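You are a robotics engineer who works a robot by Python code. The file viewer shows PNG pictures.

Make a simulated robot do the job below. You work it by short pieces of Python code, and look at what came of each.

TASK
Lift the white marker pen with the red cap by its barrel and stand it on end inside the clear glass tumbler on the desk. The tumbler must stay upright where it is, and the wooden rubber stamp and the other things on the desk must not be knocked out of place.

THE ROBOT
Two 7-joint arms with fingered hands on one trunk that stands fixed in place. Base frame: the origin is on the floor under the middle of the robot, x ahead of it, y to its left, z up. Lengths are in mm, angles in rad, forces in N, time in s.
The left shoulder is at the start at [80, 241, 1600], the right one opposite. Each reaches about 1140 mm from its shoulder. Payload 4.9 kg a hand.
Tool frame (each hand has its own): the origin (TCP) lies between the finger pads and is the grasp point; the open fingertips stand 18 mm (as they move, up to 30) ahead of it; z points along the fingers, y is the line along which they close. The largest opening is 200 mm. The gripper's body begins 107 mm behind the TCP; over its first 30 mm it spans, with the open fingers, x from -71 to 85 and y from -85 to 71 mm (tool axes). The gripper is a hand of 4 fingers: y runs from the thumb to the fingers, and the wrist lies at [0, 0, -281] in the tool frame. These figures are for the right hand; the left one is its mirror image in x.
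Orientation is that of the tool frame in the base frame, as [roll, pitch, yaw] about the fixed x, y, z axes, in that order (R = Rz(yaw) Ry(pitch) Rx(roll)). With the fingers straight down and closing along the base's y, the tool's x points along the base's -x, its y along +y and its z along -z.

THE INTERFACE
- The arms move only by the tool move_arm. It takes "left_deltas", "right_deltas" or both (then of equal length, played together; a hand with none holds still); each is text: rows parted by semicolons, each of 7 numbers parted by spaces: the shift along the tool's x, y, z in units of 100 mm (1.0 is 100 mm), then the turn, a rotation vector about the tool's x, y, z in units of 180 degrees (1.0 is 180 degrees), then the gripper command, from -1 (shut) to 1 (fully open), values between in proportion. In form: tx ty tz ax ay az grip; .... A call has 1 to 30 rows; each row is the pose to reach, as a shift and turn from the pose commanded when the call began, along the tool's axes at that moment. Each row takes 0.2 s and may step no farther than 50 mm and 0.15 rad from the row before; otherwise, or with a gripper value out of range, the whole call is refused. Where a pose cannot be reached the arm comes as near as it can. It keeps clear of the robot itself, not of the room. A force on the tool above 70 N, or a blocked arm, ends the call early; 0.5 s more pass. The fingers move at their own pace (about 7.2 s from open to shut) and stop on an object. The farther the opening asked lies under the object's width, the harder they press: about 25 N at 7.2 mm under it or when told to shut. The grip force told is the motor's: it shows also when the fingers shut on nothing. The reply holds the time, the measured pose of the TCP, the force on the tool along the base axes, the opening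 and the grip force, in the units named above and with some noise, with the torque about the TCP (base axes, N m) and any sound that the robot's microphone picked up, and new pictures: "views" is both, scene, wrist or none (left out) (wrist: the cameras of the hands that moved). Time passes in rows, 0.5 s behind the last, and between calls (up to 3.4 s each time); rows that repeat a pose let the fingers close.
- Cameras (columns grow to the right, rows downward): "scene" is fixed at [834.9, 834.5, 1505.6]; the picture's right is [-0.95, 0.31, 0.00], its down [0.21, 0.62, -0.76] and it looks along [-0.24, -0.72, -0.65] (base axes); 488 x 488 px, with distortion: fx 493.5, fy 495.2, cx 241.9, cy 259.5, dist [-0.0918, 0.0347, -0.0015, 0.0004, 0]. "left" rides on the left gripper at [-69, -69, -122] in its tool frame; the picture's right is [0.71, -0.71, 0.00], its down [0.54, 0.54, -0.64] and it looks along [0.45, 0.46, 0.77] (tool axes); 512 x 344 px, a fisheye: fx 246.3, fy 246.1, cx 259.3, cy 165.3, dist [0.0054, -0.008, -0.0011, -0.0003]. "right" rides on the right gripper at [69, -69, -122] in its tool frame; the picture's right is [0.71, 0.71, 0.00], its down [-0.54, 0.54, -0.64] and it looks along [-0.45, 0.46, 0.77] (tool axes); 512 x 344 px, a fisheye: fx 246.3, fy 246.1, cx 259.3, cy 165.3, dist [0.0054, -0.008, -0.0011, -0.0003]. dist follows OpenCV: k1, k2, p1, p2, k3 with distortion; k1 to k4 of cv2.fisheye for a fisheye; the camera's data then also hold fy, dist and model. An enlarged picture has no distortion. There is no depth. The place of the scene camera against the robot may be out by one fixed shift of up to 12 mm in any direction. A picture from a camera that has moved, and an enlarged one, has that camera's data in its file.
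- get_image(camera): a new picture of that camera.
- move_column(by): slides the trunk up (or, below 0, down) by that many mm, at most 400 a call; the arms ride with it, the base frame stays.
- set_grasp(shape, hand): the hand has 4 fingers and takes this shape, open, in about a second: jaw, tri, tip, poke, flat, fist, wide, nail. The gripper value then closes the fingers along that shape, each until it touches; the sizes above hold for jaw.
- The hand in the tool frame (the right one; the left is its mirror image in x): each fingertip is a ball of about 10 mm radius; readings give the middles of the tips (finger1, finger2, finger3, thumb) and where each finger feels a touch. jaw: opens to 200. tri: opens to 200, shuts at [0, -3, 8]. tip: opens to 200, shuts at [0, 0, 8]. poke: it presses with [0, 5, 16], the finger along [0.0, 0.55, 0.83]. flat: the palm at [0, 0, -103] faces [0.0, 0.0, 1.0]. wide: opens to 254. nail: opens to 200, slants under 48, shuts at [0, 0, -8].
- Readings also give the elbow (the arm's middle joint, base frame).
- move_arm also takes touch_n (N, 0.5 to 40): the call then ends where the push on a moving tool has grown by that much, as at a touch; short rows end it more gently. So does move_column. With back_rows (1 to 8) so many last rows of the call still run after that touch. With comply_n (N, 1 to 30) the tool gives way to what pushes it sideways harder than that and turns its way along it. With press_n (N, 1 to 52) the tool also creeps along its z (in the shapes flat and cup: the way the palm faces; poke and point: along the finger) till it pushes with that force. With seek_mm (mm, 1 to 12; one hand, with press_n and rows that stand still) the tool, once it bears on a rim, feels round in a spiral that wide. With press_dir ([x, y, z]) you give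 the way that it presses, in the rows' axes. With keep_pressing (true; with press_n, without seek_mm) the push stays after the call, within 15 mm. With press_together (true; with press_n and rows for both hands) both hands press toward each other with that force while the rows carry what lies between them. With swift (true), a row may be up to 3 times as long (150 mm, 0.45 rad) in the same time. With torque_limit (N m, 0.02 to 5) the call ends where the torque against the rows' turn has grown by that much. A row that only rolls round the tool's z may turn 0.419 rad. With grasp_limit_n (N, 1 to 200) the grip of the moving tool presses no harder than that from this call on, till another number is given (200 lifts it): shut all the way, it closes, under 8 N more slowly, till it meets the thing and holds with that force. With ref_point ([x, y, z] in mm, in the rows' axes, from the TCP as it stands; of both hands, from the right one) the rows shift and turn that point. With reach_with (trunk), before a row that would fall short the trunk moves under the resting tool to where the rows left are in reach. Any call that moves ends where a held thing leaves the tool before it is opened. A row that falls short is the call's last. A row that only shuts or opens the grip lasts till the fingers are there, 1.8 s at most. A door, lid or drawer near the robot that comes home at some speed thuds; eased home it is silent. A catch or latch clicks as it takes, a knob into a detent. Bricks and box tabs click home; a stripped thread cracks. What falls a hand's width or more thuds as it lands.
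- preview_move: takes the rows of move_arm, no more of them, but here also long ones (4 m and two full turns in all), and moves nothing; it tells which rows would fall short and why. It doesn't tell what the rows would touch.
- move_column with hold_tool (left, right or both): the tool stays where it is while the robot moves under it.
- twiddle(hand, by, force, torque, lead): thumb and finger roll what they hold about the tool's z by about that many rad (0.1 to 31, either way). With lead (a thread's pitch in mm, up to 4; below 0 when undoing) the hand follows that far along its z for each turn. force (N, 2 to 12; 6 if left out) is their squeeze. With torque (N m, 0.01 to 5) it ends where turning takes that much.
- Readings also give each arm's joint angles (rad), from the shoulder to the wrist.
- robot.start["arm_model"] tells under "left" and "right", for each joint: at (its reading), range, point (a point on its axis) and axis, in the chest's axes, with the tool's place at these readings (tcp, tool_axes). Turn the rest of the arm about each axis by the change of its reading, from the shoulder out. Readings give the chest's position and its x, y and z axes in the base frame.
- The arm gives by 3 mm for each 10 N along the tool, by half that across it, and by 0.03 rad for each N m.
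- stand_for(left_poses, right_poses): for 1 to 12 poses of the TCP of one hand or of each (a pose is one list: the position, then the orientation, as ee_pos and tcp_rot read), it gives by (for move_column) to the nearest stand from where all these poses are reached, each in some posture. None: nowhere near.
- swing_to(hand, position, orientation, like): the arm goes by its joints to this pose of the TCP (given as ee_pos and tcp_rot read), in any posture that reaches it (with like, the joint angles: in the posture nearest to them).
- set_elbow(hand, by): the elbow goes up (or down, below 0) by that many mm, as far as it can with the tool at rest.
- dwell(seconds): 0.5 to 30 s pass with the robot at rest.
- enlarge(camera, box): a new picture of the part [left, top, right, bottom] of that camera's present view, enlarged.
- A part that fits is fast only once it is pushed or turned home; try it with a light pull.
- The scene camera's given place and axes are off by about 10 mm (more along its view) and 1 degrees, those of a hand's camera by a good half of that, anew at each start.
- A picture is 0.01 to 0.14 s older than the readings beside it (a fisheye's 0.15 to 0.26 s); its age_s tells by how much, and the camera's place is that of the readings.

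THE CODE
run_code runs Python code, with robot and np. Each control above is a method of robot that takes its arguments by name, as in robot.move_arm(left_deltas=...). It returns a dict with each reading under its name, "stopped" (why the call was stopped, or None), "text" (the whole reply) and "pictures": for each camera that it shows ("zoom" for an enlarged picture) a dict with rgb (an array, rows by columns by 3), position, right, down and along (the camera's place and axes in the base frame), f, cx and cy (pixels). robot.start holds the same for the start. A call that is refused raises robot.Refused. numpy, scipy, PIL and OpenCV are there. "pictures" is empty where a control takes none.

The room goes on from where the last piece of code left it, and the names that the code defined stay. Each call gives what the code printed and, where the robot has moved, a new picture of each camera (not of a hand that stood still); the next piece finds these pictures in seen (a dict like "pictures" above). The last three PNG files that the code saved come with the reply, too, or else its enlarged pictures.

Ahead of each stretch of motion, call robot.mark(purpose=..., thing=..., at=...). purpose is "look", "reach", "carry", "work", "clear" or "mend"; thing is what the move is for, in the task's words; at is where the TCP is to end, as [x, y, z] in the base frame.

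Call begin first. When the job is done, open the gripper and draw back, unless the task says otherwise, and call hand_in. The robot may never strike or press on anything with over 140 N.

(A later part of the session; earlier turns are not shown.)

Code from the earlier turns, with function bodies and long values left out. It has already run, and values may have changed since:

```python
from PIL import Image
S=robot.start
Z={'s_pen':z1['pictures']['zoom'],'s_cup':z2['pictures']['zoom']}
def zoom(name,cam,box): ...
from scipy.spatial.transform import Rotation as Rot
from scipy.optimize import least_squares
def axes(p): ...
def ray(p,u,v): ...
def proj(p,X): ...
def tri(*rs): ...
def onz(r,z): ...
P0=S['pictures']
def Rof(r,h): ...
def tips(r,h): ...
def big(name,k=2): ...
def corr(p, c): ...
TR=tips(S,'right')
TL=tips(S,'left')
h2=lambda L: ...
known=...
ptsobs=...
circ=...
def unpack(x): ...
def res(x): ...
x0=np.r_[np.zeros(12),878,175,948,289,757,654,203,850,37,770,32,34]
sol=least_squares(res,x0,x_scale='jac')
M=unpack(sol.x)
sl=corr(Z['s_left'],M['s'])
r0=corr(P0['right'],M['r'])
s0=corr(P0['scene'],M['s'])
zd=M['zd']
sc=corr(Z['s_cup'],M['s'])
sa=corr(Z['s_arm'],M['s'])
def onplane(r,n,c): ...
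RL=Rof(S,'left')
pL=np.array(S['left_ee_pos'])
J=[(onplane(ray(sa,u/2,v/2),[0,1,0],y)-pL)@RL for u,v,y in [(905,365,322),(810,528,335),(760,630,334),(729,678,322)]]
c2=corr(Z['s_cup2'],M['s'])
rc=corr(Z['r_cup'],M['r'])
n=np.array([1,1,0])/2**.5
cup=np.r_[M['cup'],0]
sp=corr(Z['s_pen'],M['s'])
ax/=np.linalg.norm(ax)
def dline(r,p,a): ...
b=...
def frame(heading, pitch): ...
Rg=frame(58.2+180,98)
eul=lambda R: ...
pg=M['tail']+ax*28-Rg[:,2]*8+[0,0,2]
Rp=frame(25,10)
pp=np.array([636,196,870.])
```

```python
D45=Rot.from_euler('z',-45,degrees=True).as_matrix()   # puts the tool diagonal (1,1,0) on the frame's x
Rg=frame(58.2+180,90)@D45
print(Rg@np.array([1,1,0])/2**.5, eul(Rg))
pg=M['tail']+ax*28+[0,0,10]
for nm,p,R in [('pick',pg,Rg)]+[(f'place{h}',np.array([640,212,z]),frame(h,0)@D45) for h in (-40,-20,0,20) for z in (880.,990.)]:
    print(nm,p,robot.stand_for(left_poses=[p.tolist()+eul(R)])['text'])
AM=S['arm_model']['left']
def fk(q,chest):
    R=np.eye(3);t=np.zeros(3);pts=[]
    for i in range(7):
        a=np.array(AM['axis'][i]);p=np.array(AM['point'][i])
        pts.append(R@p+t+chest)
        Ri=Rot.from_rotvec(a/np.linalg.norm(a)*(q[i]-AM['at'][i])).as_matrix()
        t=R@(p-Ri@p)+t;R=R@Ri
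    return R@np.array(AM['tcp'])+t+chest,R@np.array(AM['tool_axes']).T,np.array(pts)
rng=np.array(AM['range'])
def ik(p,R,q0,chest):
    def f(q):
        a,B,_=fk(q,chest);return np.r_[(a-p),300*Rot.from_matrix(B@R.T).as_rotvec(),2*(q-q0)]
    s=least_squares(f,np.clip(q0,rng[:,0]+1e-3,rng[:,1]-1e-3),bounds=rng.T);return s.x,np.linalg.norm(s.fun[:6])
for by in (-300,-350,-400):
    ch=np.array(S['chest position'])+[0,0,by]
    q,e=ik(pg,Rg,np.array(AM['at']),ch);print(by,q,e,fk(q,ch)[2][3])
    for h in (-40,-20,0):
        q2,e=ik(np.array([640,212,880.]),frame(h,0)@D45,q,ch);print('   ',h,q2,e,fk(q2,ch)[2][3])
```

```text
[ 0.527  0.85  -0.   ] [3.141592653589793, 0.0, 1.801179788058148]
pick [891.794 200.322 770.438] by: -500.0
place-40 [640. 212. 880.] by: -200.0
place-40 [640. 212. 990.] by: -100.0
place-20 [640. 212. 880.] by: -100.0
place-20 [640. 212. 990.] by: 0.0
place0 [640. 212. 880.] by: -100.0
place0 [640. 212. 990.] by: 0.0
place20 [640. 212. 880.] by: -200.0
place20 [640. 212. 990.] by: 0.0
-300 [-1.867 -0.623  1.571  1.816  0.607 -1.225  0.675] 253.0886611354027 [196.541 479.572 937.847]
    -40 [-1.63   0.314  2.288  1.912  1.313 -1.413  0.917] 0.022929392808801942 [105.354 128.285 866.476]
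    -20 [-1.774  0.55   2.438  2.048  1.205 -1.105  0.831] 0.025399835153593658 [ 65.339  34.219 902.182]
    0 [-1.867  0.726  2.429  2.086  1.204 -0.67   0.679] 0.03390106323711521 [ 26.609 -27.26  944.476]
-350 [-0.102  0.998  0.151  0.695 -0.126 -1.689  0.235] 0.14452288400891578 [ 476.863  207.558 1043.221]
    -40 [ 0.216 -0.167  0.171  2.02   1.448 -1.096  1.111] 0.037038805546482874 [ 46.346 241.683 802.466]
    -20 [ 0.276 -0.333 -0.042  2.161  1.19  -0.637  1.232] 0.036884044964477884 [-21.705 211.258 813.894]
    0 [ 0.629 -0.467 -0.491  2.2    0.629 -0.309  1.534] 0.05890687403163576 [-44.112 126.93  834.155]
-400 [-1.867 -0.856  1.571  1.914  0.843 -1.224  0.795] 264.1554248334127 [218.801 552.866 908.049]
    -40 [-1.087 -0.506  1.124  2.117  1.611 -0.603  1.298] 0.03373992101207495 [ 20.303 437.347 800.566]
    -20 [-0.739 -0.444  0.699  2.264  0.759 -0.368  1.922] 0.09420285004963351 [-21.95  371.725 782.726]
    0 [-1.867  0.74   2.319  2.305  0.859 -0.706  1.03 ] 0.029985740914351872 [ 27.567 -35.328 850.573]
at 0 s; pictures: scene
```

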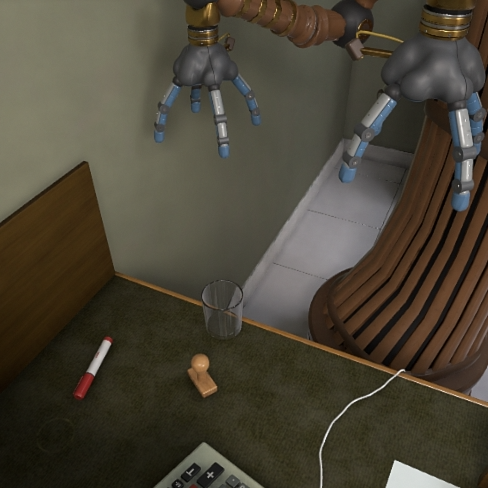

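```python
last=S
def cur(): return np.array(last['left_ee_pos'],float),Rof(last,'left')
def g(w): return 2*w/200-1
def rows(poses,grips,base=None):
    p0,R0=base if base is not None else cur()
    if np.isscalar(grips): grips=[grips]*len(poses)
    out=[]
    for (p,R),gg in zip(poses,grips):
        out.append(' '.join(f'{v:.5f}' for v in np.r_[R0.T@(p-p0)/100,Rot.from_matrix(R0.T@R).as_rotvec()/np.pi,gg]))
    return '; '.join(out)
ease=lambda t:t*t*(3-2*t)
def line(p1,R1,n,base=None,e=ease):
    p0,R0=base if base is not None else cur()
    rv=Rot.from_matrix(R0.T@R1).as_rotvec()
    return [(p0+(np.array(p1)-p0)*e(k/n),R0@Rot.from_rotvec(rv*e(k/n)).as_matrix()) for k in range(1,n+1)]
for z in (1100,1139,1170,1200):
    print(z,robot.preview_move(left_deltas=rows(line([pg[0],pg[1],z],Rg,20),g(64)))['text'])
```

```text
1100 left hand would fall short: row 8, 9, 10, 11, 12, 13, 14, 15, 16, 17, 18, 19, 20 (row 8: joint 1, 6 at its end (1 is at the shoulder); short by 39.0 mm and 0.087 rad; another posture of the arm reaches the last pose; with reach_with the robot looks for a place from which the rows are in reach)
left fingertips at the last pose, as now bent (base frame): [[916.0, 91.0, 1093.0], [998.0, 224.0, 1094.0], [866.0, 306.0, 1094.0], [784.0, 173.0, 1093.0]]
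1139 left hand would fall short: row 7, 8, 9, 10, 11, 12, 13, 14, 15, 16, 17, 18, 19, 20 (row 7: joint 1, 6 at its end (1 is at the shoulder); short by 6.0 mm and 0.017 rad; another posture of the arm reaches the last pose; with reach_with the robot looks for a place from which the rows are in reach)
left fingertips at the last pose, as now bent (base frame): [[916.0, 91.0, 1132.0], [998.0, 224.0, 1133.0], [866.0, 306.0, 1133.0], [784.0, 173.0, 1132.0]]
1170 left hand would fall short: row 7, 8, 9, 10, 11, 12, 13, 14, 15, 16, 17, 18, 19, 20 (row 7: joint 1, 6 at its end (1 is at the shoulder); short by 9.0 mm and 0.017 rad; another posture of the arm reaches the last pose; with reach_with the robot looks for a place from which the rows are in reach)
left fingertips at the last pose, as now bent (base frame): [[916.0, 91.0, 1163.0], [998.0, 224.0, 1164.0], [866.0, 305.0, 1164.0], [784.0, 173.0, 1163.0]]
1200 left hand would fall short: row 7, 8, 9, 10, 11, 12, 13, 14, 15, 16, 17, 18, 19, 20 (row 7: joint 1, 6 at its end (1 is at the shoulder); short by 13.0 mm and 0.035 rad; another posture of the arm reaches the last pose; with reach_with the robot looks for a place from which the rows are in reach)
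left fingertips at the last pose, as now bent (base frame): [[916.0, 91.0, 1193.0], [998.0, 224.0, 1194.0], [866.0, 305.0, 1194.0], [784.0, 173.0, 1193.0]]
at 0 s; pictures: scene
```

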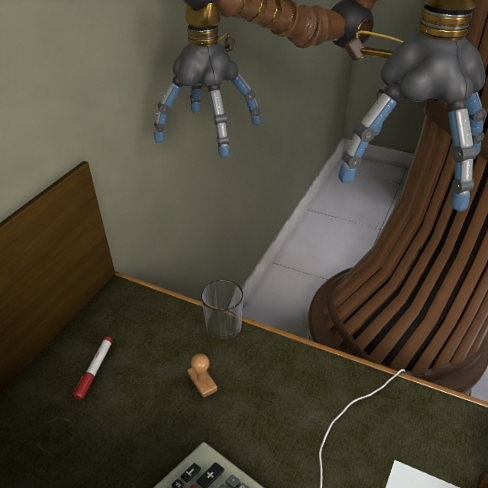

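```python
ch0=np.array(S['chest position'])+[1.4,1.1,-2.7]
q0=np.array(AM['at']);p0,R0=cur()
def ikq(p,R,qi,chest,j,val):
    def f(q):
        a,B,_=fk(q,chest);return np.r_[(a-p),300*Rot.from_matrix(B@R.T).as_rotvec(),100*(q[j]-val)]
    s=least_squares(f,np.clip(qi,rng[:,0]+1e-3,rng[:,1]-1e-3),bounds=rng.T);return s.x,np.linalg.norm(s.fun[:6])
pA=np.array([pg[0],pg[1],1139.])
rv=Rot.from_matrix(R0.T@Rg).as_rotvec()
for fr in (0.6,0.8,1.0):
  p=p0+(pA-p0)*fr;R=R0@Rot.from_rotvec(rv*fr).as_matrix()
  for q3 in (0.4,0,-0.4,-0.8,-1.2):
    q,e=ikq(p,R,np.array([0,.8,q3,1.,0,-1.8,.5]),ch0,2,q3)
    path=np.array([fk(q0+(q-q0)*t,ch0)[0] for t in np.linspace(0,1,21)])
    u=(p-p0)/np.linalg.norm(p-p0);dev=np.linalg.norm(np.cross(path-p0,u),axis=1).max()
    print(fr,q,round(e,1),'elbow',fk(q,ch0)[2][3].round(),'dev',round(dev),'len',round(np.linalg.norm(np.diff(path,axis=0),axis=1).sum()),round(np.linalg.norm(p-p0)),'mid',path[10].round(),'minz',path[:,2].min().round(),'x-y',(path[:,0]-path[:,1]).max().round())
```

```text
0.6 [-0.425  0.492  0.564  1.691 -0.311 -2.007  0.524] 41.3 elbow [ 312.  164. 1220.] dev 148 len 468 316 mid [ 471.  240. 1007.] minz 1006.0 x-y 456.0
0.6 [ 0.012  0.409 -0.001  1.715  0.003 -2.007  0.758] 50.5 elbow [ 298.  246. 1204.] dev 197 len 574 316 mid [427. 177. 997.] minz 997.0 x-y 457.0
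0.6 [ 0.448  0.493 -0.566  1.691  0.317 -2.007  0.991] 41.0 elbow [ 310.  328. 1221.] dev 256 len 723 316 mid [ 414.   86. 1017.] minz 1011.0 x-y 506.0
0.6 [ 0.676  0.662 -0.949  1.682  0.607 -2.007  1.22 ] 12.7 elbow [ 332.  401. 1261.] dev 310 len 855 316 mid [ 423.    4. 1068.] minz 1035.0 x-y 567.0
0.6 [ 0.789  0.815 -1.2    1.695  0.813 -1.927  1.383] 0.0 elbow [ 346.  454. 1303.] dev 358 len 963 316 mid [ 436.  -56. 1121.] minz 1051.0 x-y 622.0
0.8 [-0.265  0.723  0.4    1.319 -0.284 -1.99   0.339] 0.0 elbow [ 399.  174. 1288.] dev 207 len 649 421 mid [486. 184. 968.] minz 968.0 x-y 565.0
0.8 [-0.025  0.691 -0.     1.317  0.002 -2.007  0.525] 2.3 elbow [ 399.  235. 1280.] dev 247 len 735 421 mid [461. 122. 971.] minz 971.0 x-y 578.0
0.8 [ 0.214  0.723 -0.4    1.319  0.288 -1.989  0.711] 0.0 elbow [ 403.  296. 1288.] dev 292 len 836 421 mid [447.  51. 993.] minz 987.0 x-y 613.0
0.8 [ 0.426  0.825 -0.8    1.319  0.595 -1.906  0.899] 0.0 elbow [ 411.  360. 1316.] dev 350 len 964 421 mid [ 446.  -33. 1036.] minz 1011.0 x-y 672.0
0.8 [ 0.578  1.013 -1.2    1.319  0.934 -1.74   1.078] 0.0 elbow [ 427.  422. 1375.] dev 433 len 1134 421 mid [ 451. -131. 1111.] minz 1036.0 x-y 746.0
1.0 [-0.193  1.018  0.4    0.747 -0.341 -1.722  0.152] 0.0 elbow [ 478.  182. 1396.] dev 282 len 852 526 mid [532. 128. 908.] minz 908.0 x-y 701.0
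1.0 [-0.052  0.994  0.     0.747  0.001 -1.744  0.283] 0.0 elbow [ 479.  222. 1389.] dev 325 len 942 526 mid [510.  47. 925.] minz 924.0 x-y 732.0
1.0 [ 0.088  1.018 -0.4    0.747  0.344 -1.722  0.414] 0.0 elbow [ 482.  262. 1396.] dev 381 len 1058 526 mid [488. -38. 956.] minz 948.0 x-y 776.0
1.0 [ 0.208  1.09  -0.8    0.747  0.694 -1.653  0.533] 0.0 elbow [ 489.  299. 1417.] dev 451 len 1195 526 mid [ 463. -129. 1003.] minz 977.0 x-y 822.0
1.0 [ 0.289  1.205 -1.2    0.747  1.059 -1.54   0.628] 0.0 elbow [ 498.  326. 1453.] dev 536 len 1352 526 mid [ 427. -220. 1066.] minz 1004.0 x-y 858.0
at 0 s; pictures: none, as the robot has not moved
```

```python
def reach_path(pA,RA,tilt,hd,dip=0,dy=0,n=26,pk=.4):
    p0,R0=cur();rv=Rot.from_matrix(R0.T@RA).as_rotvec();out=[]
    h=np.radians(hd);axs=np.array([np.sin(h),-np.cos(h),0])
    for k in range(1,n+1):
        t=k/n;s=ease(t);b=np.sin(np.pi*t**(np.log(.5)/np.log(pk)))**2
        out.append((p0+(pA-p0)*s+b*np.array([0,dy,-dip]),Rot.from_rotvec(axs*np.radians(tilt)*b).as_matrix()@R0@Rot.from_rotvec(rv*s).as_matrix()))
    return out
import time
t0=time.time()
for tilt,hd,dip,dy in [(25,0,0,0),(40,0,0,0),(25,45,0,0),(40,45,0,0),(25,-45,0,0),(25,90,0,0),(0,0,130,0),(15,0,100,0),(25,0,0,-100),(25,0,0,100),(0,0,130,-100),(0,0,130,100)]:
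    try: tx=robot.preview_move(left_deltas=rows(reach_path(pA,Rg,tilt,hd,dip,dy),g(64)))['text'].split('\n')[0][:230]
    except robot.Refused as e: tx=str(e)
    print(tilt,hd,dip,dy,tx)
print(time.time()-t0)
```

```text
25 0 0 0 left hand would fall short: row 13, 14, 15, 16, 17, 18, 19, 20, 21, 22, 23, 24, 25, 26 (row 13: joint 1 at its end (1 is at the shoulder); short by 14.0 mm and 0.035 rad; another posture of the arm reaches the last pose; with reac
40 0 0 0 left hand would fall short: row 4, 5, 6 (row 4: joint 4 at its end (1 is at the shoulder); short by 12.0 mm and 0.105 rad; another posture of the arm reaches the last pose; with reach_with the robot looks for a place from which th
25 45 0 0 left hand would fall short: row 10, 11, 12, 13, 14, 15, 16 (row 10: joint 1, 6 at its end (1 is at the shoulder); short by 10.0 mm and 0.017 rad; another posture of the arm reaches the last pose; with reach_with the robot looks fo
40 45 0 0 every row is in reach
25 -45 0 0 left hand would fall short: row 14, 15, 16, 17, 18, 19, 20, 21, 22, 23, 24, 25, 26 (row 14: joint 1 at its end (1 is at the shoulder); short by 31.0 mm and 0.087 rad; another posture of the arm reaches the last pose; with reach_wi
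25 90 0 0 left hand would fall short: row 6, 7, 8, 9, 10, 11, 12, 13, 14, 15, 16, 17, 18, 19, 20, 21, 22, 23, 24, 25, 26 (row 6: joint 1, 6 at its end (1 is at the shoulder); short by 17.0 mm and 0.07 rad; another posture of the arm reaches
0 0 130 0 left hand would fall short: row 11, 12, 13, 14, 15, 16, 17, 18, 19, 20, 21, 22, 23, 24, 25, 26 (row 11: joint 1 at its end (1 is at the shoulder); short by 21.0 mm and 0.052 rad; another posture of the arm reaches the last pose; w
15 0 100 0 left hand would fall short: row 13, 14, 15, 16, 17, 18, 19, 20, 21, 22, 23, 24, 25, 26 (row 13: joint 1 at its end (1 is at the shoulder); short by 23.0 mm and 0.052 rad; another posture of the arm reaches the last pose; with reac
25 0 0 -100 every row is in reach
25 0 0 100 left hand would fall short: row 14, 15, 16, 17, 18, 19, 20, 21, 22, 23, 24, 25, 26 (row 14: joint 1 at its end (1 is at the shoulder); short by 4.0 mm and 0.017 rad; another posture of the arm reaches the last pose; with reach_wit
0 0 130 -100 left hand would fall short: row 9 (row 9: joint 1 at its end (1 is at the shoulder); short by 4.0 mm and 0.0 rad; another posture of the arm reaches the last pose; with reach_with the robot looks for a place from which the rows ar
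0 0 130 100 left hand would fall short: row 12, 13, 14, 15, 16, 17, 18, 19, 20, 21, 22, 23, 24, 25, 26 (row 12: joint 1 at its end (1 is at the shoulder); short by 15.0 mm and 0.035 rad; another posture of the arm reaches the last pose; with 
4.1899049282073975
at 0 s; pictures: scene
```

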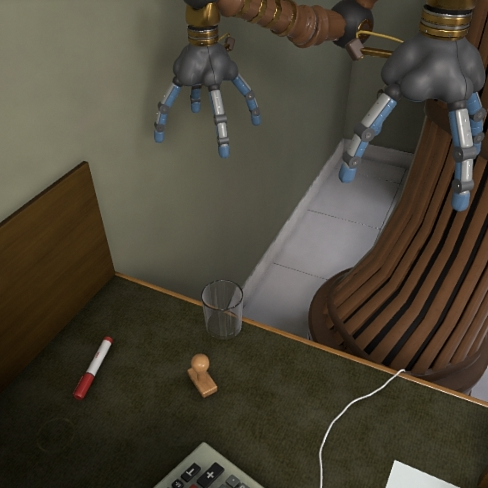

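```python
def carry_path(p0,R0,p1,R1,n=24,zc=None):
    rv=Rot.from_matrix(R0.T@R1).as_rotvec();out=[]
    c1=np.array([p0[0],p0[1],p1[2]-30 if zc is None else zc]);c2=p1+(p0-p1)*[.35,.35,0]+[0,0,15]
    for k in range(1,n+1):
        t=k/n;s=ease(t)
        p=(1-s)**3*p0+3*s*(1-s)**2*c1+3*s*s*(1-s)*c2+s**3*p1
        u=np.clip((t-.15)/.85,0,1);u=.5*ease(u)+.5*u
        out.append((p,R0@Rot.from_rotvec(rv*u).as_matrix()))
    return out
def pv(path,w=64):
    try: return robot.preview_move(left_deltas=rows(path,g(w)))['text'].split('\n')[0][:200]
    except robot.Refused as e: return str(e)
for tilt in (20,25,30,35):
  for hd in (15,30,45):
    for dy in (0,-50):
        print(tilt,hd,dy,pv(reach_path(pA,Rg,tilt,hd,0,dy))[:70])
for h in (-40,-20,0):
    Rp=frame(h,0)@D45;pp=np.array([645,212,985+370.])
    path=reach_path(pA,Rg,30,30,0,-50,n=14)+carry_path(pA,Rg,pp,Rp,12)+[(pp-[0,0,110],Rp)]
    print(h,np.degrees(Rot.from_matrix(Rg.T@Rp).magnitude()),pv(path))
```

```text
20 15 0 left hand would fall short: row 12, 13, 14, 15, 16, 17, 18, 19, 20, 21
20 15 -50 left hand would fall short: row 11, 12, 13, 14, 15, 16, 17, 18, 19, 20
20 30 0 left hand would fall short: row 11, 12, 13, 14, 15, 16, 17, 18, 19, 20
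20 30 -50 left hand would fall short: row 10, 11, 12, 13, 14, 15, 16, 17, 18, 19
20 45 0 left hand would fall short: row 10, 11, 12, 13, 14, 15, 16, 17, 18, 19
20 45 -50 left hand would fall short: row 8, 9, 10, 11, 12, 13, 14, 15, 16, 17, 
25 15 0 left hand would fall short: row 13, 14, 15, 16, 17, 18, 19, 20, 21, 22
25 15 -50 left hand would fall short: row 12, 13, 14, 15, 16, 17, 18, 19, 20, 21
25 30 0 left hand would fall short: row 12, 13, 14, 15, 16, 17, 18, 19, 20, 21
25 30 -50 every row is in reach
25 45 0 left hand would fall short: row 10, 11, 12, 13, 14, 15, 16 (row 10: jo
25 45 -50 left hand would fall short: row 8, 9, 10, 11, 12, 13, 14, 15, 16, 17, 
30 15 0 left hand would fall short: row 13, 14, 15, 16, 17, 18, 19, 20, 21, 22
30 15 -50 left hand would fall short: row 12 (row 12: joint 1 at its end (1 is a
30 30 0 left hand would fall short: row 12, 13, 14, 15, 16, 17, 18, 19, 20, 21
30 30 -50 every row is in reach
30 45 0 every row is in reach
30 45 -50 left hand would fall short: row 7, 8, 9, 10, 11, 12, 13, 14, 15 (row 7
35 15 0 left hand would fall short: row 4, 5 (row 4: joint 4 at its end (1 is 
35 15 -50 left hand would fall short: row 4, 5, 6, 13 (row 4: joint 4 at its end
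35 30 0 left hand would fall short: row 13 (row 13: joint 1 at its end (1 is a
35 30 -50 every row is in reach
35 45 0 every row is in reach
35 45 -50 left hand would fall short: row 7, 8, 9, 10, 11, 12, 13, 14, 15 (row 7
-40 115.38416966159994 left hand would fall short: row 26, 27 (row 26: joint 3, 6 at its end (1 is at the shoulder); short by 6.0 mm and 0.122 rad; another posture of the arm reaches the last pose; with reach_with the robot
-20 127.03107087298959 left hand would fall short: row 25, 26, 27 (row 25: joint 3, 6 at its end (1 is at the shoulder); short by 4.0 mm and 0.035 rad; another posture of the arm reaches the last pose; with reach_with the r
0 139.7717684895932 every row is in reach
at 0 s; pictures: scene
```

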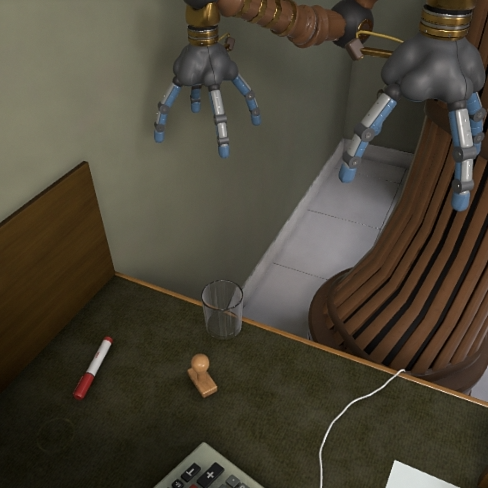

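```python
def show(r):
    global last
    last=r
    for k in ['stopped','time','left_ee_pos','left_tcp_rot','left_ft_force','left_wrist_torque','left_width','left_grasp_force','left_fingertips','left_joint angles','left_elbow','chest position']:
        print(k,r.get(k))
    for k in r:
        if k not in S: print(k,r[k])
pA=np.array([pg[0],pg[1],1150.])
path=reach_path(pA,Rg,33,38,0,-20)
t=pv(path);print(t)
if t.startswith('every'):
    robot.mark(purpose='reach',thing='white marker pen with the red cap',at=[float(pg[0]),float(pg[1]),770.])
    show(robot.move_arm(left_deltas=rows(path,g(64))))
```

```text
every row is in reach
stopped None
time 8.3
left_ee_pos [890.8, 198.3, 1152.3]
left_tcp_rot [-3.141, -0.004, 1.805]
left_ft_force [-0.1, -0.9, 0.1]
left_wrist_torque [0.0, 0.0, 0.02]
left_width 64.8
left_grasp_force 0.2
left_fingertips [[-41.0, -0.2, 8.0], [-0.5, 41.1, 7.7], [41.0, 0.2, 8.1], [-0.5, -40.3, 8.0]]
left_joint angles [-0.363, 1.107, 0.894, 0.82, -0.777, -1.67, -0.014]
left_elbow [476.7, 125.4, 1424.6]
chest position [8.0, -0.4, 1599.3]
left joints allow a turn about the tool's z of [3.142, -2.967]
at 8 s; pictures: scene, left
```

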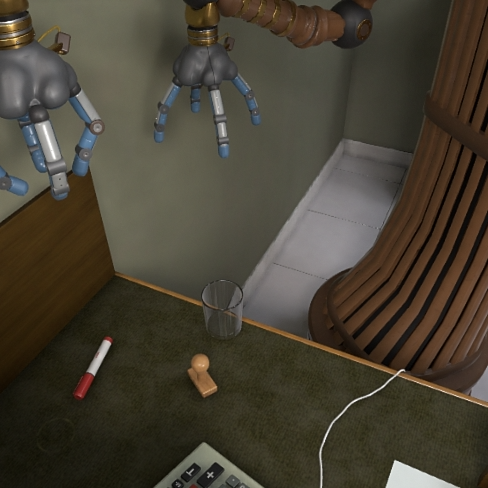

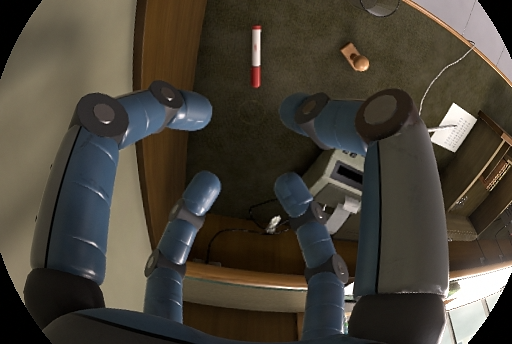

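```python
A1=last;PA=dict(seen)
zoom('a_pen','left',[216,16,296,96]);zoom('a_hand','scene',[0,75,130,205]);big('a_hand')
zoom('a_tips','left',[160,70,340,250]);big('a_tips')
zoom('a_cup','left',[330,0,410,80])
Image.fromarray(np.hstack([Z['a_pen']['rgb'],Z['a_cup']['rgb']])).save('a_pen.png')
import os;os.remove('a_cup.png')
TA=tips(A1,'left');print(proj(corr(Z['a_hand'],M['s']),TA)*2,proj(Z['a_tips'],TA)*2)
```

```text
a_pen (512, 512, 3) {'position': [840.7, 115.6, 1275.1], 'right': [-0.8515, 0.5243, 0.0006], 'down': [0.4009, 0.6504, 0.6453], 'along': [0.3378, 0.5496, -0.764], 'f': 1241.3, 'cx': 275.3, 'cy': 870.9, 'age_s': 0.197}
a_hand (488, 488, 3) {'position': [834.9, 834.5, 1505.6], 'right': [-0.9492, 0.3148, 0.0], 'down': [0.206, 0.6212, -0.7561], 'along': [-0.238, -0.7176, -0.6545], 'f': 1757.8, 'cx': 888.9, 'cy': 678.4, 'age_s': 0.07}
a_tips (512, 512, 3) {'position': [840.7, 115.6, 1275.1], 'right': [-0.8515, 0.5243, 0.0006], 'down': [0.4009, 0.6504, 0.6453], 'along': [0.3378, 0.5496, -0.764], 'f': 629.6, 'cx': 284.7, 'cy': 272.5, 'age_s': 0.197}
a_cup (512, 512, 3) {'position': [840.7, 115.6, 1275.1], 'right': [-0.8515, 0.5243, 0.0006], 'down': [0.4009, 0.6504, 0.6453], 'along': [0.3378, 0.5496, -0.764], 'f': 883.3, 'cx': -263.0, 'cy': 840.0, 'age_s': 0.197}
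[[318.483 668.762]
 [155.196 822.128]
 [435.9   858.325]
 [578.419 697.717]] [[322.004 257.   ]
 [368.991 626.003]
 [774.673 626.755]
 [821.501 259.575]]
at 8 s; pictures: a_hand.png, a_tips.png, a_pen.png
```

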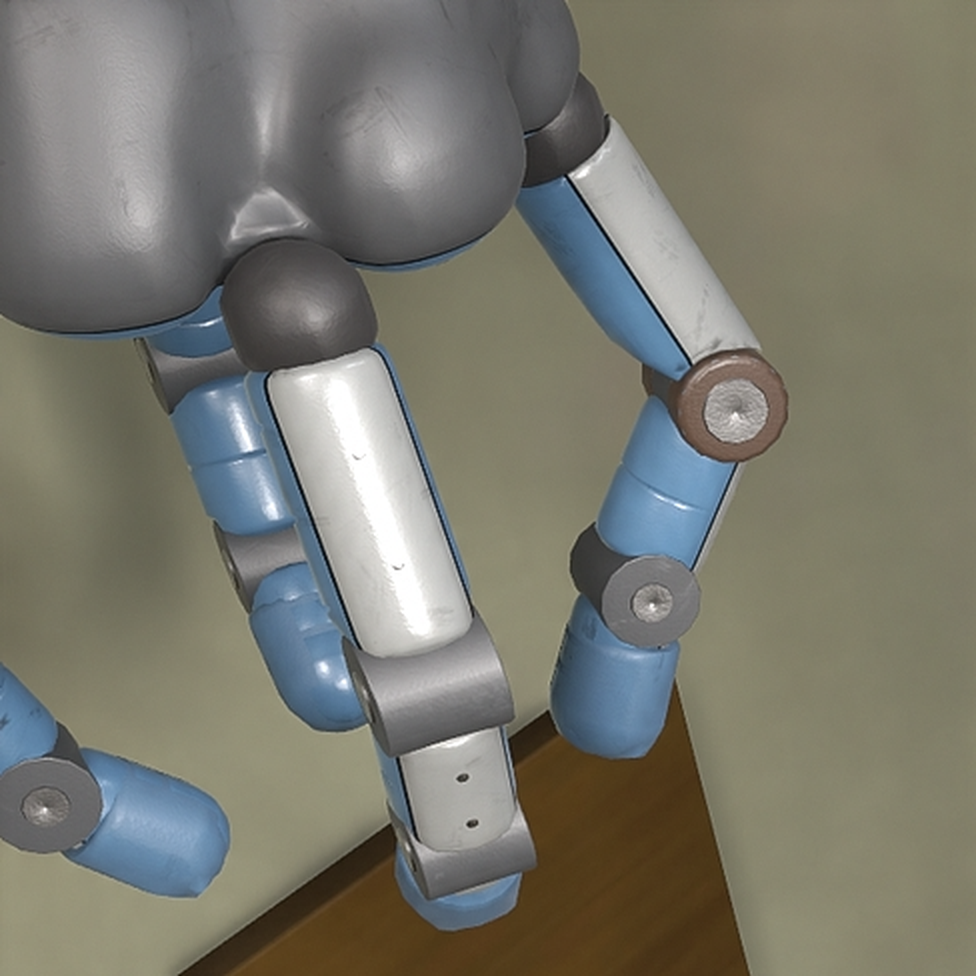

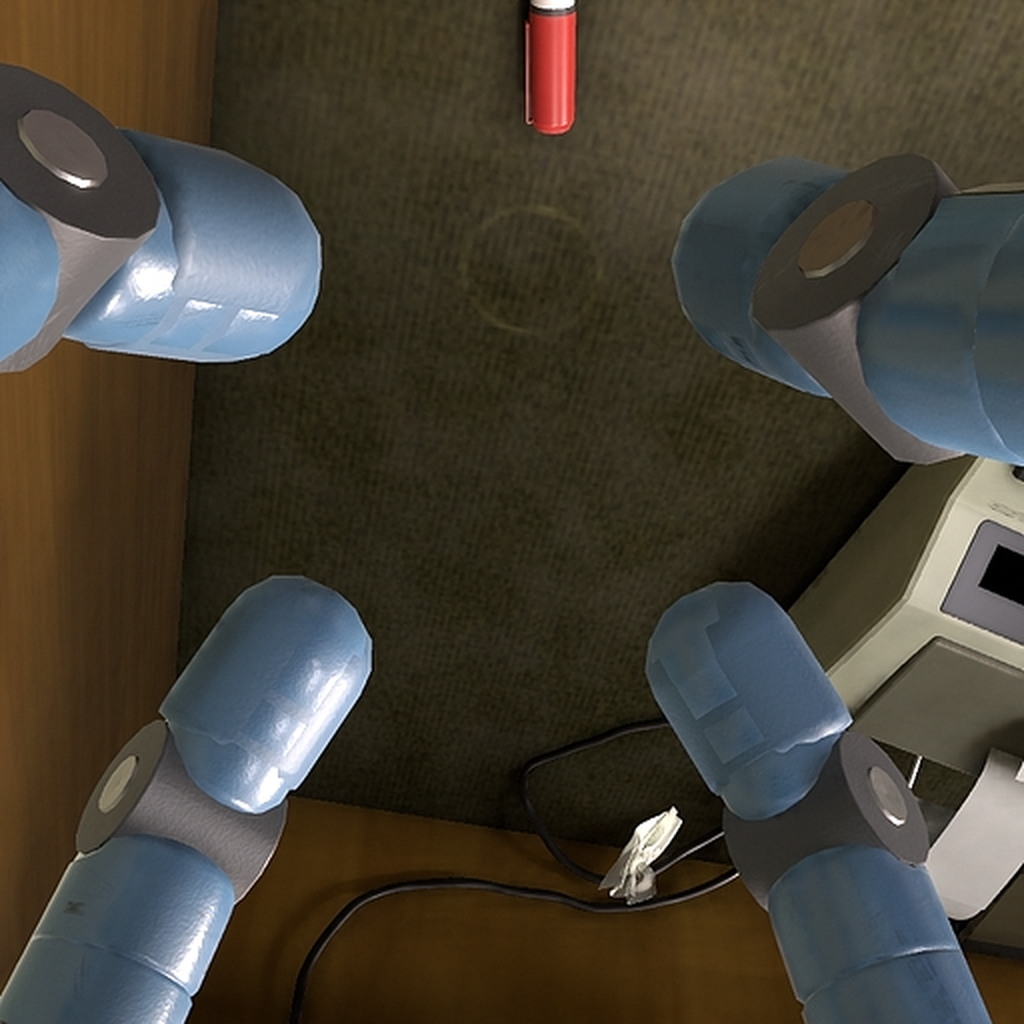

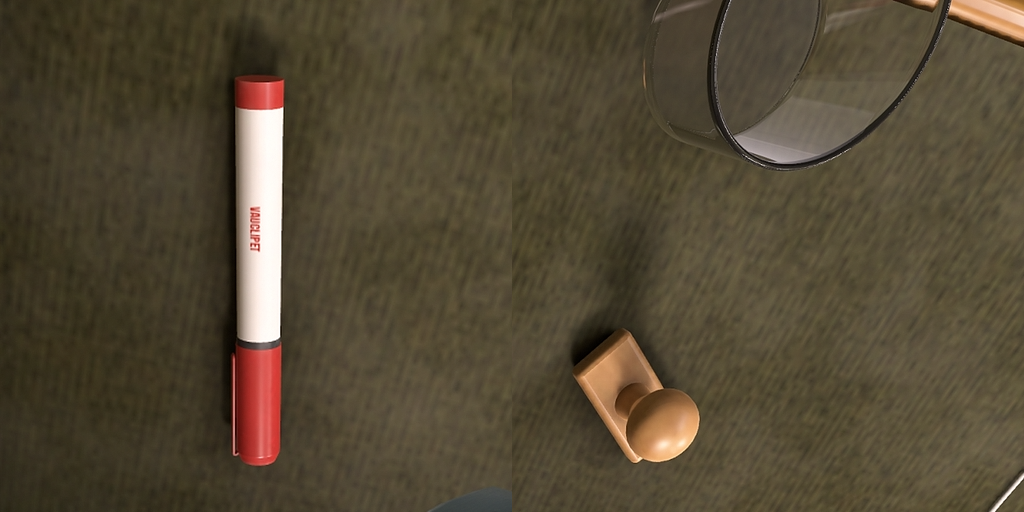

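```python
ua=(TA-TA.mean(0));ua/=np.linalg.norm(ua,axis=1)[:,None]
known2=[(c,n,X,uv,s,np.zeros(3)) for c,n,X,uv,s in known]
known2+=[('s','a_hand',TA[i],uv,3,ua[i]) for i,uv in enumerate(h2([(325,675),(168,835),(457,865),(610,698)]))]
known2+=[('l','a_tips',TA[i],uv,4,ua[i]) for i,uv in enumerate(h2([(228,268),(303,642),(715,648),(770,258)]))]
known2+=[('l',f'left_tip{i}',TL[i],uv,s,np.zeros(3)) for i,(uv,s) in enumerate([((172,235),15),((199,268),8),((190,288),8),((212,245),15)])]
ptsobs['tail'].append(('l','a_pen',(259.5,79),2));ptsobs['cap'].append(('l','a_pen',(258,459),2.5))
ptsobs['stamp']=[('s','s_cup',(158,339),2),('l','a_cup',(151,425),2)]
circ.append(('l','a_cup','rim',[(212,10),(201,70),(210,130),(240,158),(280,167),(330,153),(385,105),(420,55),(436,10)]))
def unpack(x): return dict(s=x[0:6],r=x[6:12],tail=np.r_[x[12:14],x[16]+8.6],cap=np.r_[x[14:16],x[16]+9.2],zd=x[16],cup=x[17:19],rim=x[19:21],flo=x[21:23],base=np.r_[x[16]+.5,x[23]],l=x[24:30],stamp=x[30:33],dr=x[33])
def res(x):
    m=unpack(x);r=[m['dr']/2]
    r+=list(m['s'][:3]/10)+list(m['s'][3:]/.015)
    for c in 'rl': r+=list(m[c][:3]/5)+list(m[c][3:]/.008)
    for c,n,X,uv,s,u in known2: r+=list((proj(corr(Z[n],m[c]),X+u*m['dr'])[0]-uv)/s)
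    for k,L in ptsobs.items():
        for c,n,uv,s in L: r+=list((proj(corr(Z[n],m[c]),m[k])[0]-uv)/s)
    for c,n,k,L in circ:
        p=corr(Z[n],m[c])
        for uv in L: r.append((np.linalg.norm(onz(ray(p,*uv),m[k][0])[:2]-m['cup'])-m[k][1])/(1 if k=='rim' else 1.5))
    return np.array(r)
sol=least_squares(res,np.r_[sol.x[:24],np.zeros(6),730,326,812,0],x_scale='jac');M=unpack(sol.x)
print(M,sol.cost,len(sol.fun));print(np.sqrt(np.diag(np.linalg.inv(sol.jac.T@sol.jac))));print(sol.fun[:80].round(1))
print('len',np.linalg.norm(M['cap']-M['tail']),np.degrees(np.arctan2(*(M['cap']-M['tail'])[1::-1])))
# finger joints
ah=corr(Z['a_hand'],M['s']);pa,Ra=cur()
for nm,(u,v),off in [('th pip',(736,410),13),('th dip',(652,602),12),('th tip',(610,698),0),('f2 dip',(44,806),12),('f2 tip',(168,835),0)]:
    print(nm,(onplane(ray(ah,u/2,v/2),Ra[:,0],pa@Ra[:,0]+off)-pa)@Ra)
la=corr(PA['left'],M['l'])
print('panel base',[onz(ray(corr(Z['a_tips'],M['l']),u/2,v/2),M['zd']) for u,v in [(217,10),(180,640)]],'top',[onz(ray(la,*uv),1035) for uv in [(146,20),(140,80)]])
```

```text
{'s': array([11.003, -0.042, -4.358, -0.014,  0.003,  0.02 ]), 'r': array([-7.307, -1.136, -1.412, -0.005, -0.001, -0.003]), 'tail': array([879.497, 177.077, 760.871]), 'cap': array([950.737, 290.84 , 761.471]), 'zd': np.float64(752.2711538973668), 'cup': array([655.261, 213.446]), 'rim': array([843.016,  38.944]), 'flo': array([762.83 ,  31.597]), 'base': array([752.771,  34.32 ]), 'l': array([ 8.509, -2.326,  8.712, -0.002, -0.004, -0.01 ]), 'stamp': array([732.552, 328.72 , 813.151]), 'dr': np.float64(0.5602113980242588)} 32.58737682381259 135
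[2.216 1.602 1.45  0.002 0.002 0.002 0.941 0.91  0.801 0.003 0.003 0.004
 0.851 1.156 0.959 1.252 1.476 0.674 0.936 0.994 0.199 1.315 0.382 0.812
 0.741 0.685 0.723 0.003 0.003 0.003 0.99  1.261 1.785 0.427]
[ 0.3  1.1 -0.  -0.4 -0.9  0.2  1.3 -1.5 -0.2 -0.3 -0.6 -0.2 -0.4  1.7
 -0.5  1.7 -0.2 -0.5 -1.3 -1.1  0.2 -0.   0.2  1.3  0.2  0.  -0.3  1.5
  0.2 -0.3 -0.4 -0.1  0.6 -0.1 -0.9 -0.1 -0.6 -0.5  0.6  1.4 -0.2  0.5
 -0.9 -0.3  0.1 -2.3  0.8  0.3 -2.  -0.6  0.3  1.8  0.3  0.1  0.2 -0.4
  1.7 -1.2  0.2  0.7 -0.3 -0.4  1.6  0.1 -0.7 -0.2  0.7  0.5 -0.   0.
  0.5 -0.6 -0.9  0.3 -0.4 -0.1  0.   0.1 -0.   0.7]
len 134.23027804046546 57.94468398757896
th pip [ 13.    -77.638 -49.706]
th dip [ 12.    -53.638 -16.04 ]
th tip [  0.    -43.578   7.776]
f2 dip [ 12.     61.333 -11.017]
f2 tip [-0.    42.541  8.52 ]
panel base [array([1041.499,  185.515,  752.271]), array([1295.095,  439.844,  752.271])] top [array([ 937.647,   80.515, 1035.   ]), array([ 986.114,  124.412, 1035.   ])]
at 8 s; pictures: none, as the robot has not moved
```

```python
print(pv([(np.array([887,190,1135.]),Rg),(np.array([887,190,1112.]),Rg)]))
robot.mark(purpose='reach',thing='white marker pen with the red cap',at=[888,190,770])
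show(robot.move_column(by=-350))
```

```text
every row is in reach
stopped None
time 13.2
left_ee_pos [890.5, 198.3, 802.2]
left_tcp_rot [-3.141, -0.004, 1.805]
left_ft_force [0.1, -0.4, 0.4]
left_wrist_torque [-0.01, -0.03, 0.02]
left_width 64.8
left_grasp_force 0.0
left_fingertips [[-41.0, -0.2, 8.0], [-0.5, 41.1, 7.7], [41.0, 0.2, 8.1], [-0.5, -40.3, 8.0]]
left_joint angles [-0.365, 1.117, 0.915, 0.81, -0.799, -1.66, -0.016]
left_elbow [477.9, 123.6, 1078.3]
chest position [7.2, -0.8, 1250.0]
at 13 s; pictures: scene, right, left
```

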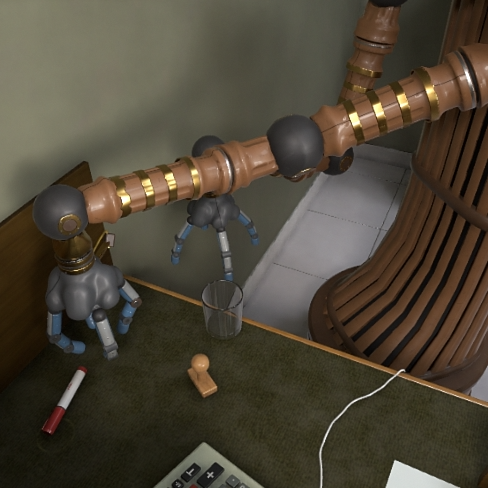

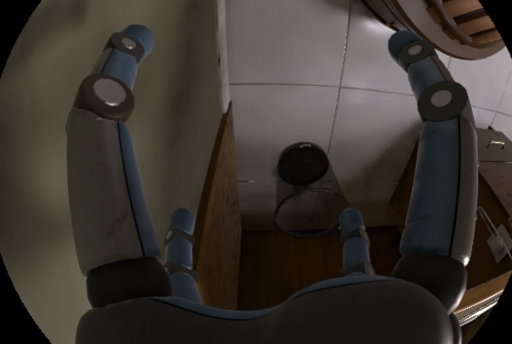

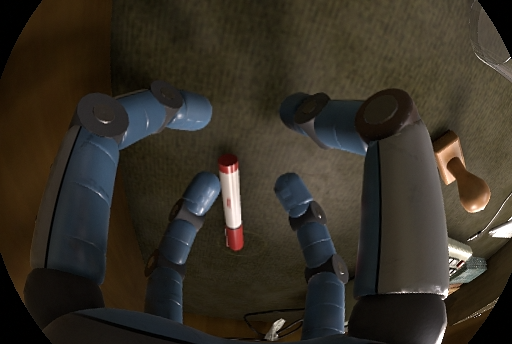

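```python
B1=last;PB=dict(seen);print(last['text'])
zoom('b_pen','scene',[20,355,110,445]);zoom('b_lpen','left',[175,142,295,262]);zoom('b_cup','scene',[165,265,285,405]);
```

```text
time: 13.2
left_ee_pos: [890.5, 198.3, 802.2]
left_tcp_rot: [-3.141, -0.004, 1.805]
left_ft_force: [0.1, -0.4, 0.4]
left_wrist_torque: [-0.01, -0.03, 0.02]
left_width: 64.8
left_grasp_force: 0.0
left_shape: jaw
left_fingertips: [[-41.0, -0.2, 8.0], [-0.5, 41.1, 7.7], [41.0, 0.2, 8.1], [-0.5, -40.3, 8.0]]
left_joint angles: [-0.365, 1.117, 0.915, 0.81, -0.799, -1.66, -0.016]
left_elbow: [477.9, 123.6, 1078.3]
right_ee_pos: [575.4, -116.5, 668.6]
right_tcp_rot: [-3.141, -0.002, 3.141]
right_ft_force: [-0.5, -0.1, -0.1]
right_wrist_torque: [-0.03, 0.02, -0.01]
right_width: 200.0
right_grasp_force: 0.1
right_shape: jaw
right_fingertips: [[109.2, -0.2, 7.7], [0.5, 109.5, 8.0], [-108.4, 0.0, 8.3], [0.2, -110.1, 7.7]]
right_joint angles: [-0.185, 0.168, -0.07, 1.838, 0.01, -2.002, -1.312]
right_elbow: [191.8, -218.1, 816.8]
trunk travel left (down, up): [-268.0, 572.0]
chest position: [7.2, -0.8, 1250.0]
chest axes: [[1.0, 0.0, -0.0048], [0.0, 1.0, 0.0001], [0.0048, -0.0001, 1.0]]
b_pen (488, 488, 3) {'position': [834.9, 834.5, 1505.6], 'right': [-0.9492, 0.3148, 0.0], 'down': [0.206, 0.6212, -0.7561], 'along': [-0.238, -0.7176, -0.6545], 'f': 2520.7, 'cx': 1169.1, 'cy': -489.5, 'age_s': 0.079}
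b_lpen (512, 512, 3) {'position': [839.8, 115.3, 924.5], 'right': [-0.851, 0.5252, 0.0034], 'down': [0.4037, 0.6501, 0.6438], 'along': [0.3359, 0.5491, -0.7652], 'f': 963.6, 'cx': 363.2, 'cy': 94.9, 'age_s': 0.206}
b_cup (488, 488, 3) {'position': [834.9, 834.5, 1505.6], 'right': [-0.9492, 0.3148, 0.0], 'down': [0.206, 0.6212, -0.7561], 'along': [-0.238, -0.7176, -0.6545], 'f': 1705.8, 'cx': 303.1, 'cy': -19.1, 'age_s': 0.079}
at 13 s; pictures: b_pen.png, b_lpen.png, b_cup.png
```

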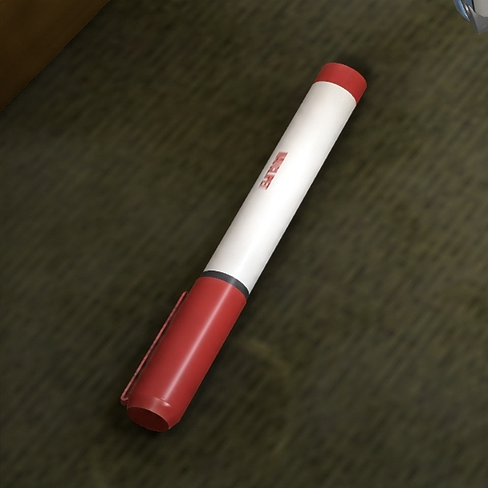

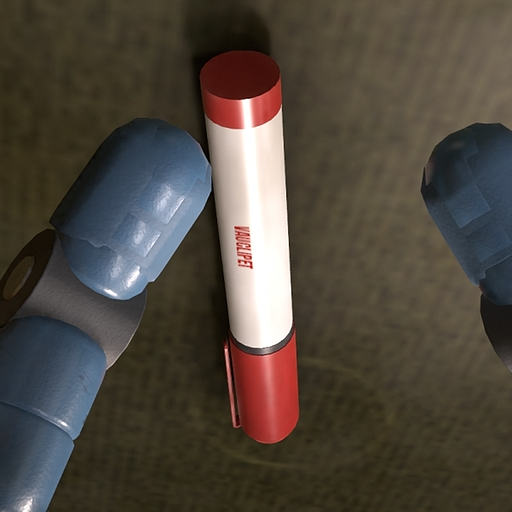

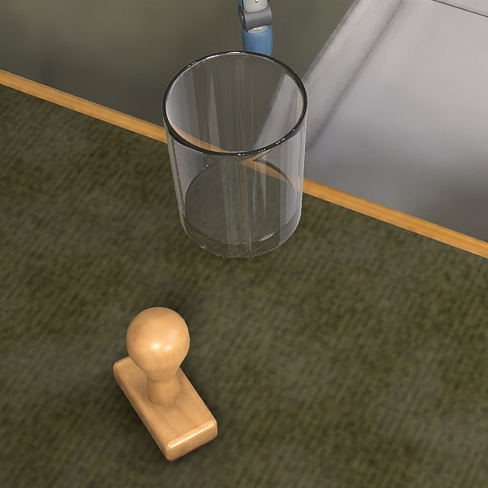

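```python
bs=corr(Z['b_pen'],M['s']);bl=corr(Z['b_lpen'],M['l'])
t2=tri(ray(bs,343,79),ray(bl,240,75));c2_=tri(ray(bs,149,419),ray(bl,269,423));rg2=tri(ray(bs,225,285),ray(bl,261,331))
print(t2,c2_,rg2)
for r_ in (ray(bs,343,79),ray(bl,240,75),ray(bs,149,419),ray(bl,269,423)): print(onz(r_,761))
tail=t2[0];ax=c2_[0]-tail;print(np.linalg.norm(ax));ax[2]=0;ax/=np.linalg.norm(ax);hd=np.degrees(np.arctan2(ax[1],ax[0]));print(hd)
Rg=frame(hd+180,90)@D45
pg=tail+ax*15;pg[2]=770.5;print(pg,'panel',(856-pg[0]+pg[1])/2**.5)
sh=np.array(last['chest position'])+[75.8,238.7,.7]
for by in (0,-100,-150,-200): print(by,np.linalg.norm(pg+[0,0,281]-sh-[0,0,by]))
print(robot.stand_for(left_poses=[pg.tolist()+eul(Rg)])['text'])
for dz in (60,100,130,160,200):
    print(dz,pv(line(pg+[0,0,dz],Rg,8)))
zoom('b_hand','scene',[30,255,150,375]);big('b_hand');TB=tips(B1,'left');print(proj(corr(Z['b_hand'],M['s']),TB)*2)
```

```text
(array([934.408, 224.302, 748.007]), [4.0, 4.0]) (array([1006.864,  341.346,  752.038]), [3.1, 3.1]) (array([980.431, 299.887, 752.836]), [3.0, 3.0])
[936.238 232.702 761.   ]
[922.703 216.688 761.   ]
[1007.591  345.404  761.   ]
[993.751 328.768 761.   ]
137.71539106367348
58.24052957064923
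[942.304 237.056 770.5  ] panel 106.59783455816809
0 882.0908761962354
-100 865.0111640138769
-150 860.7115160543875
-200 859.3045524542752
by: None
60 left hand would fall short: row 7, 8 (row 7: the arm is stretched; short by 7.0 mm and 0.0 rad; the last pose is in reach with the trunk moved by -50.0 mm; with reach_with the robot looks for a place 
100 every row is in reach
130 every row is in reach
160 every row is in reach
200 every row is in reach
b_hand (488, 488, 3) {'position': [834.9, 834.5, 1505.6], 'right': [-0.9492, 0.3148, 0.0], 'down': [0.206, 0.6212, -0.7561], 'along': [-0.238, -0.7176, -0.6545], 'f': 1935.9, 'cx': 849.8, 'cy': 21.5, 'age_s': 0.079}
[[522.646 553.17 ]
 [411.587 737.928]
 [644.828 781.298]
 [741.462 590.244]]
at 13 s; pictures: scene, b_hand.png
```

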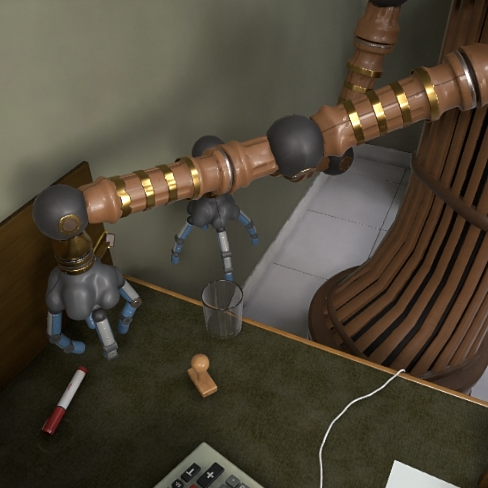

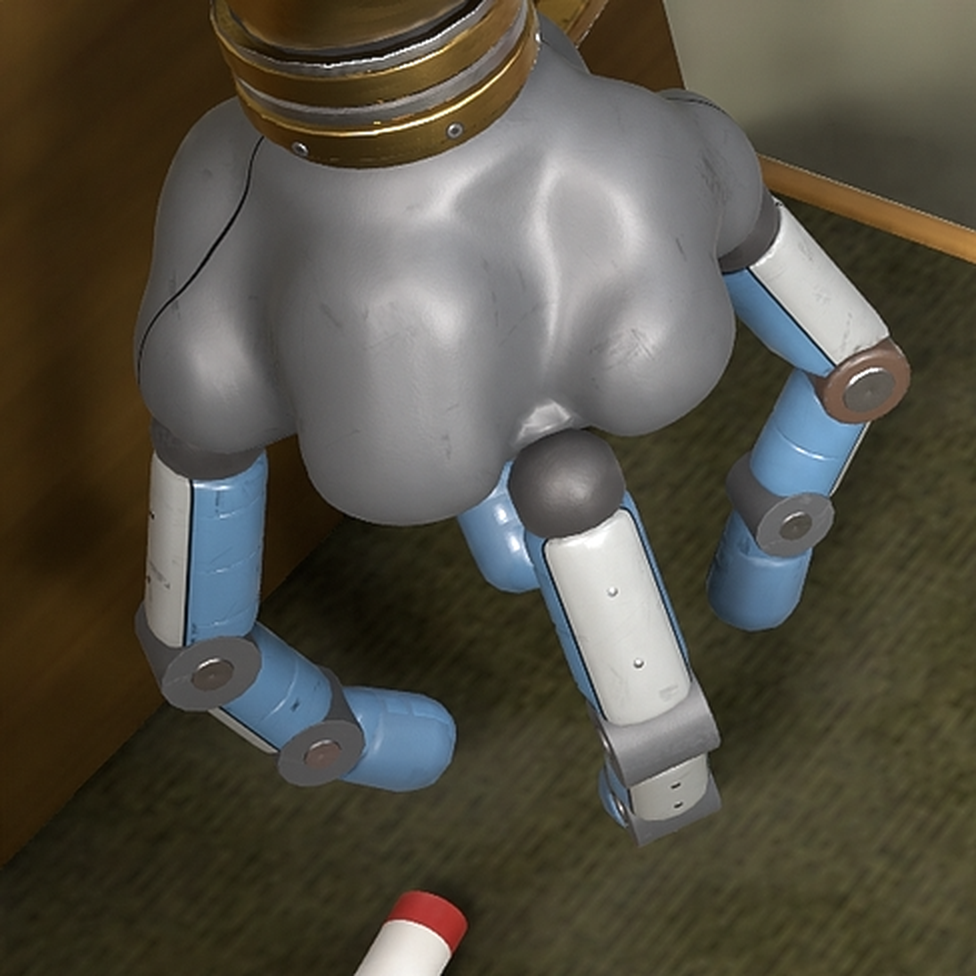

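```python
r=robot.get_image(camera='left');print(r['text'][:300])
zoom('c_pen','scene',[20,355,110,445]);zoom('c_lpen','left',[175,142,295,262]);
```

```text
taken
c_pen (488, 488, 3) {'position': [834.9, 834.5, 1505.6], 'right': [-0.9492, 0.3148, 0.0], 'down': [0.206, 0.6212, -0.7561], 'along': [-0.238, -0.7176, -0.6545], 'f': 2520.7, 'cx': 1169.1, 'cy': -489.5, 'age_s': 0.079}
c_lpen (512, 512, 3) {'position': [839.8, 115.3, 924.5], 'right': [-0.851, 0.5252, 0.0034], 'down': [0.4037, 0.6501, 0.6438], 'along': [0.3359, 0.5491, -0.7652], 'f': 963.6, 'cx': 363.2, 'cy': 94.9, 'age_s': 0.206}
at 13 s; pictures: c_pen.png, c_lpen.png
```

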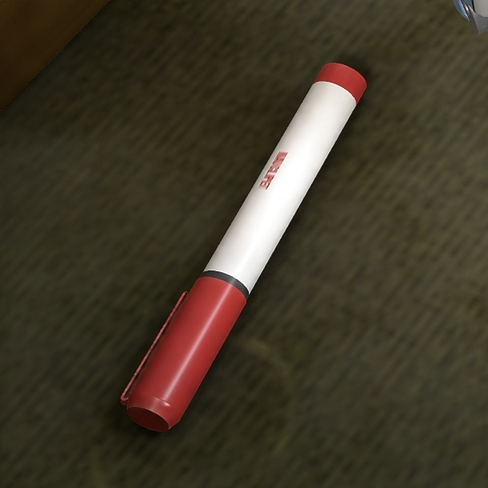

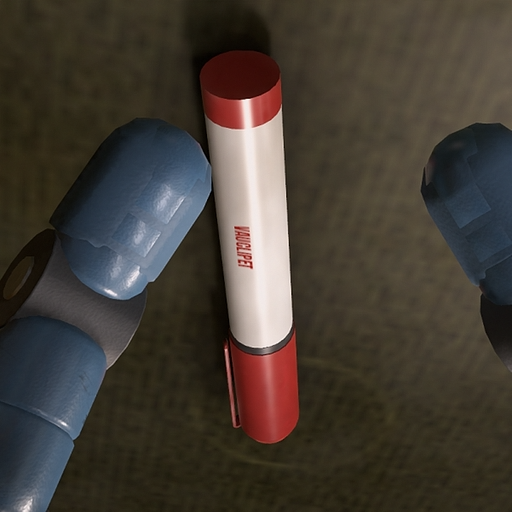

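```python
print('stamp pred',proj(corr(PB['left'],M['l']),M['stamp']))
print('stain',onz(ray(corr(Z['a_tips'],M['l']),533/2,268/2),M['zd']),onz(ray(bl,300,412),M['zd']),onz(ray(corr(Z['r_pen'],M['r']),309,429),M['zd']))
show(robot.dwell(seconds=0.5))
zoom('c_pen','scene',[10,355,110,455]);zoom('c_lpen','left',[175,142,295,262]);
```

```text
stamp pred [[477.749 196.538]]
stain [994.81  344.939 752.271] [990.877 340.105 752.271] [996.82  348.171 752.271]
stopped None
time 13.8
left_ee_pos [890.6, 198.4, 802.1]
left_tcp_rot [-3.141, -0.004, 1.805]
left_ft_force [-0.7, -1.2, -0.2]
left_wrist_torque [0.0, 0.01, 0.0]
left_width 64.8
left_grasp_force 0.1
left_fingertips [[-41.0, -0.2, 8.0], [-0.5, 41.1, 7.7], [41.0, 0.2, 8.1], [-0.5, -40.3, 8.0]]
left_joint angles [-0.365, 1.117, 0.915, 0.81, -0.799, -1.66, -0.016]
left_elbow [480.1, 124.0, 1076.5]
chest position [7.3, -0.7, 1250.0]
left_mean force [0.06, 0.15, -0.17]
right_mean force [0.07, 0.22, 0.12]
c_pen (488, 488, 3) {'position': [834.9, 834.5, 1505.6], 'right': [-0.9492, 0.3148, 0.0], 'down': [0.206, 0.6212, -0.7561], 'along': [-0.238, -0.7176, -0.6545], 'f': 2260.1, 'cx': 1098.7, 'cy': -438.7, 'age_s': 0.122}
c_lpen (512, 512, 3) {'position': [839.8, 115.3, 924.6], 'right': [-0.851, 0.5252, 0.0031], 'down': [0.4035, 0.6502, 0.6438], 'along': [0.3361, 0.5491, -0.7651], 'f': 963.6, 'cx': 363.2, 'cy': 94.9, 'age_s': 0.182}
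at 14 s; pictures: scene, c_pen.png, c_lpen.png
```

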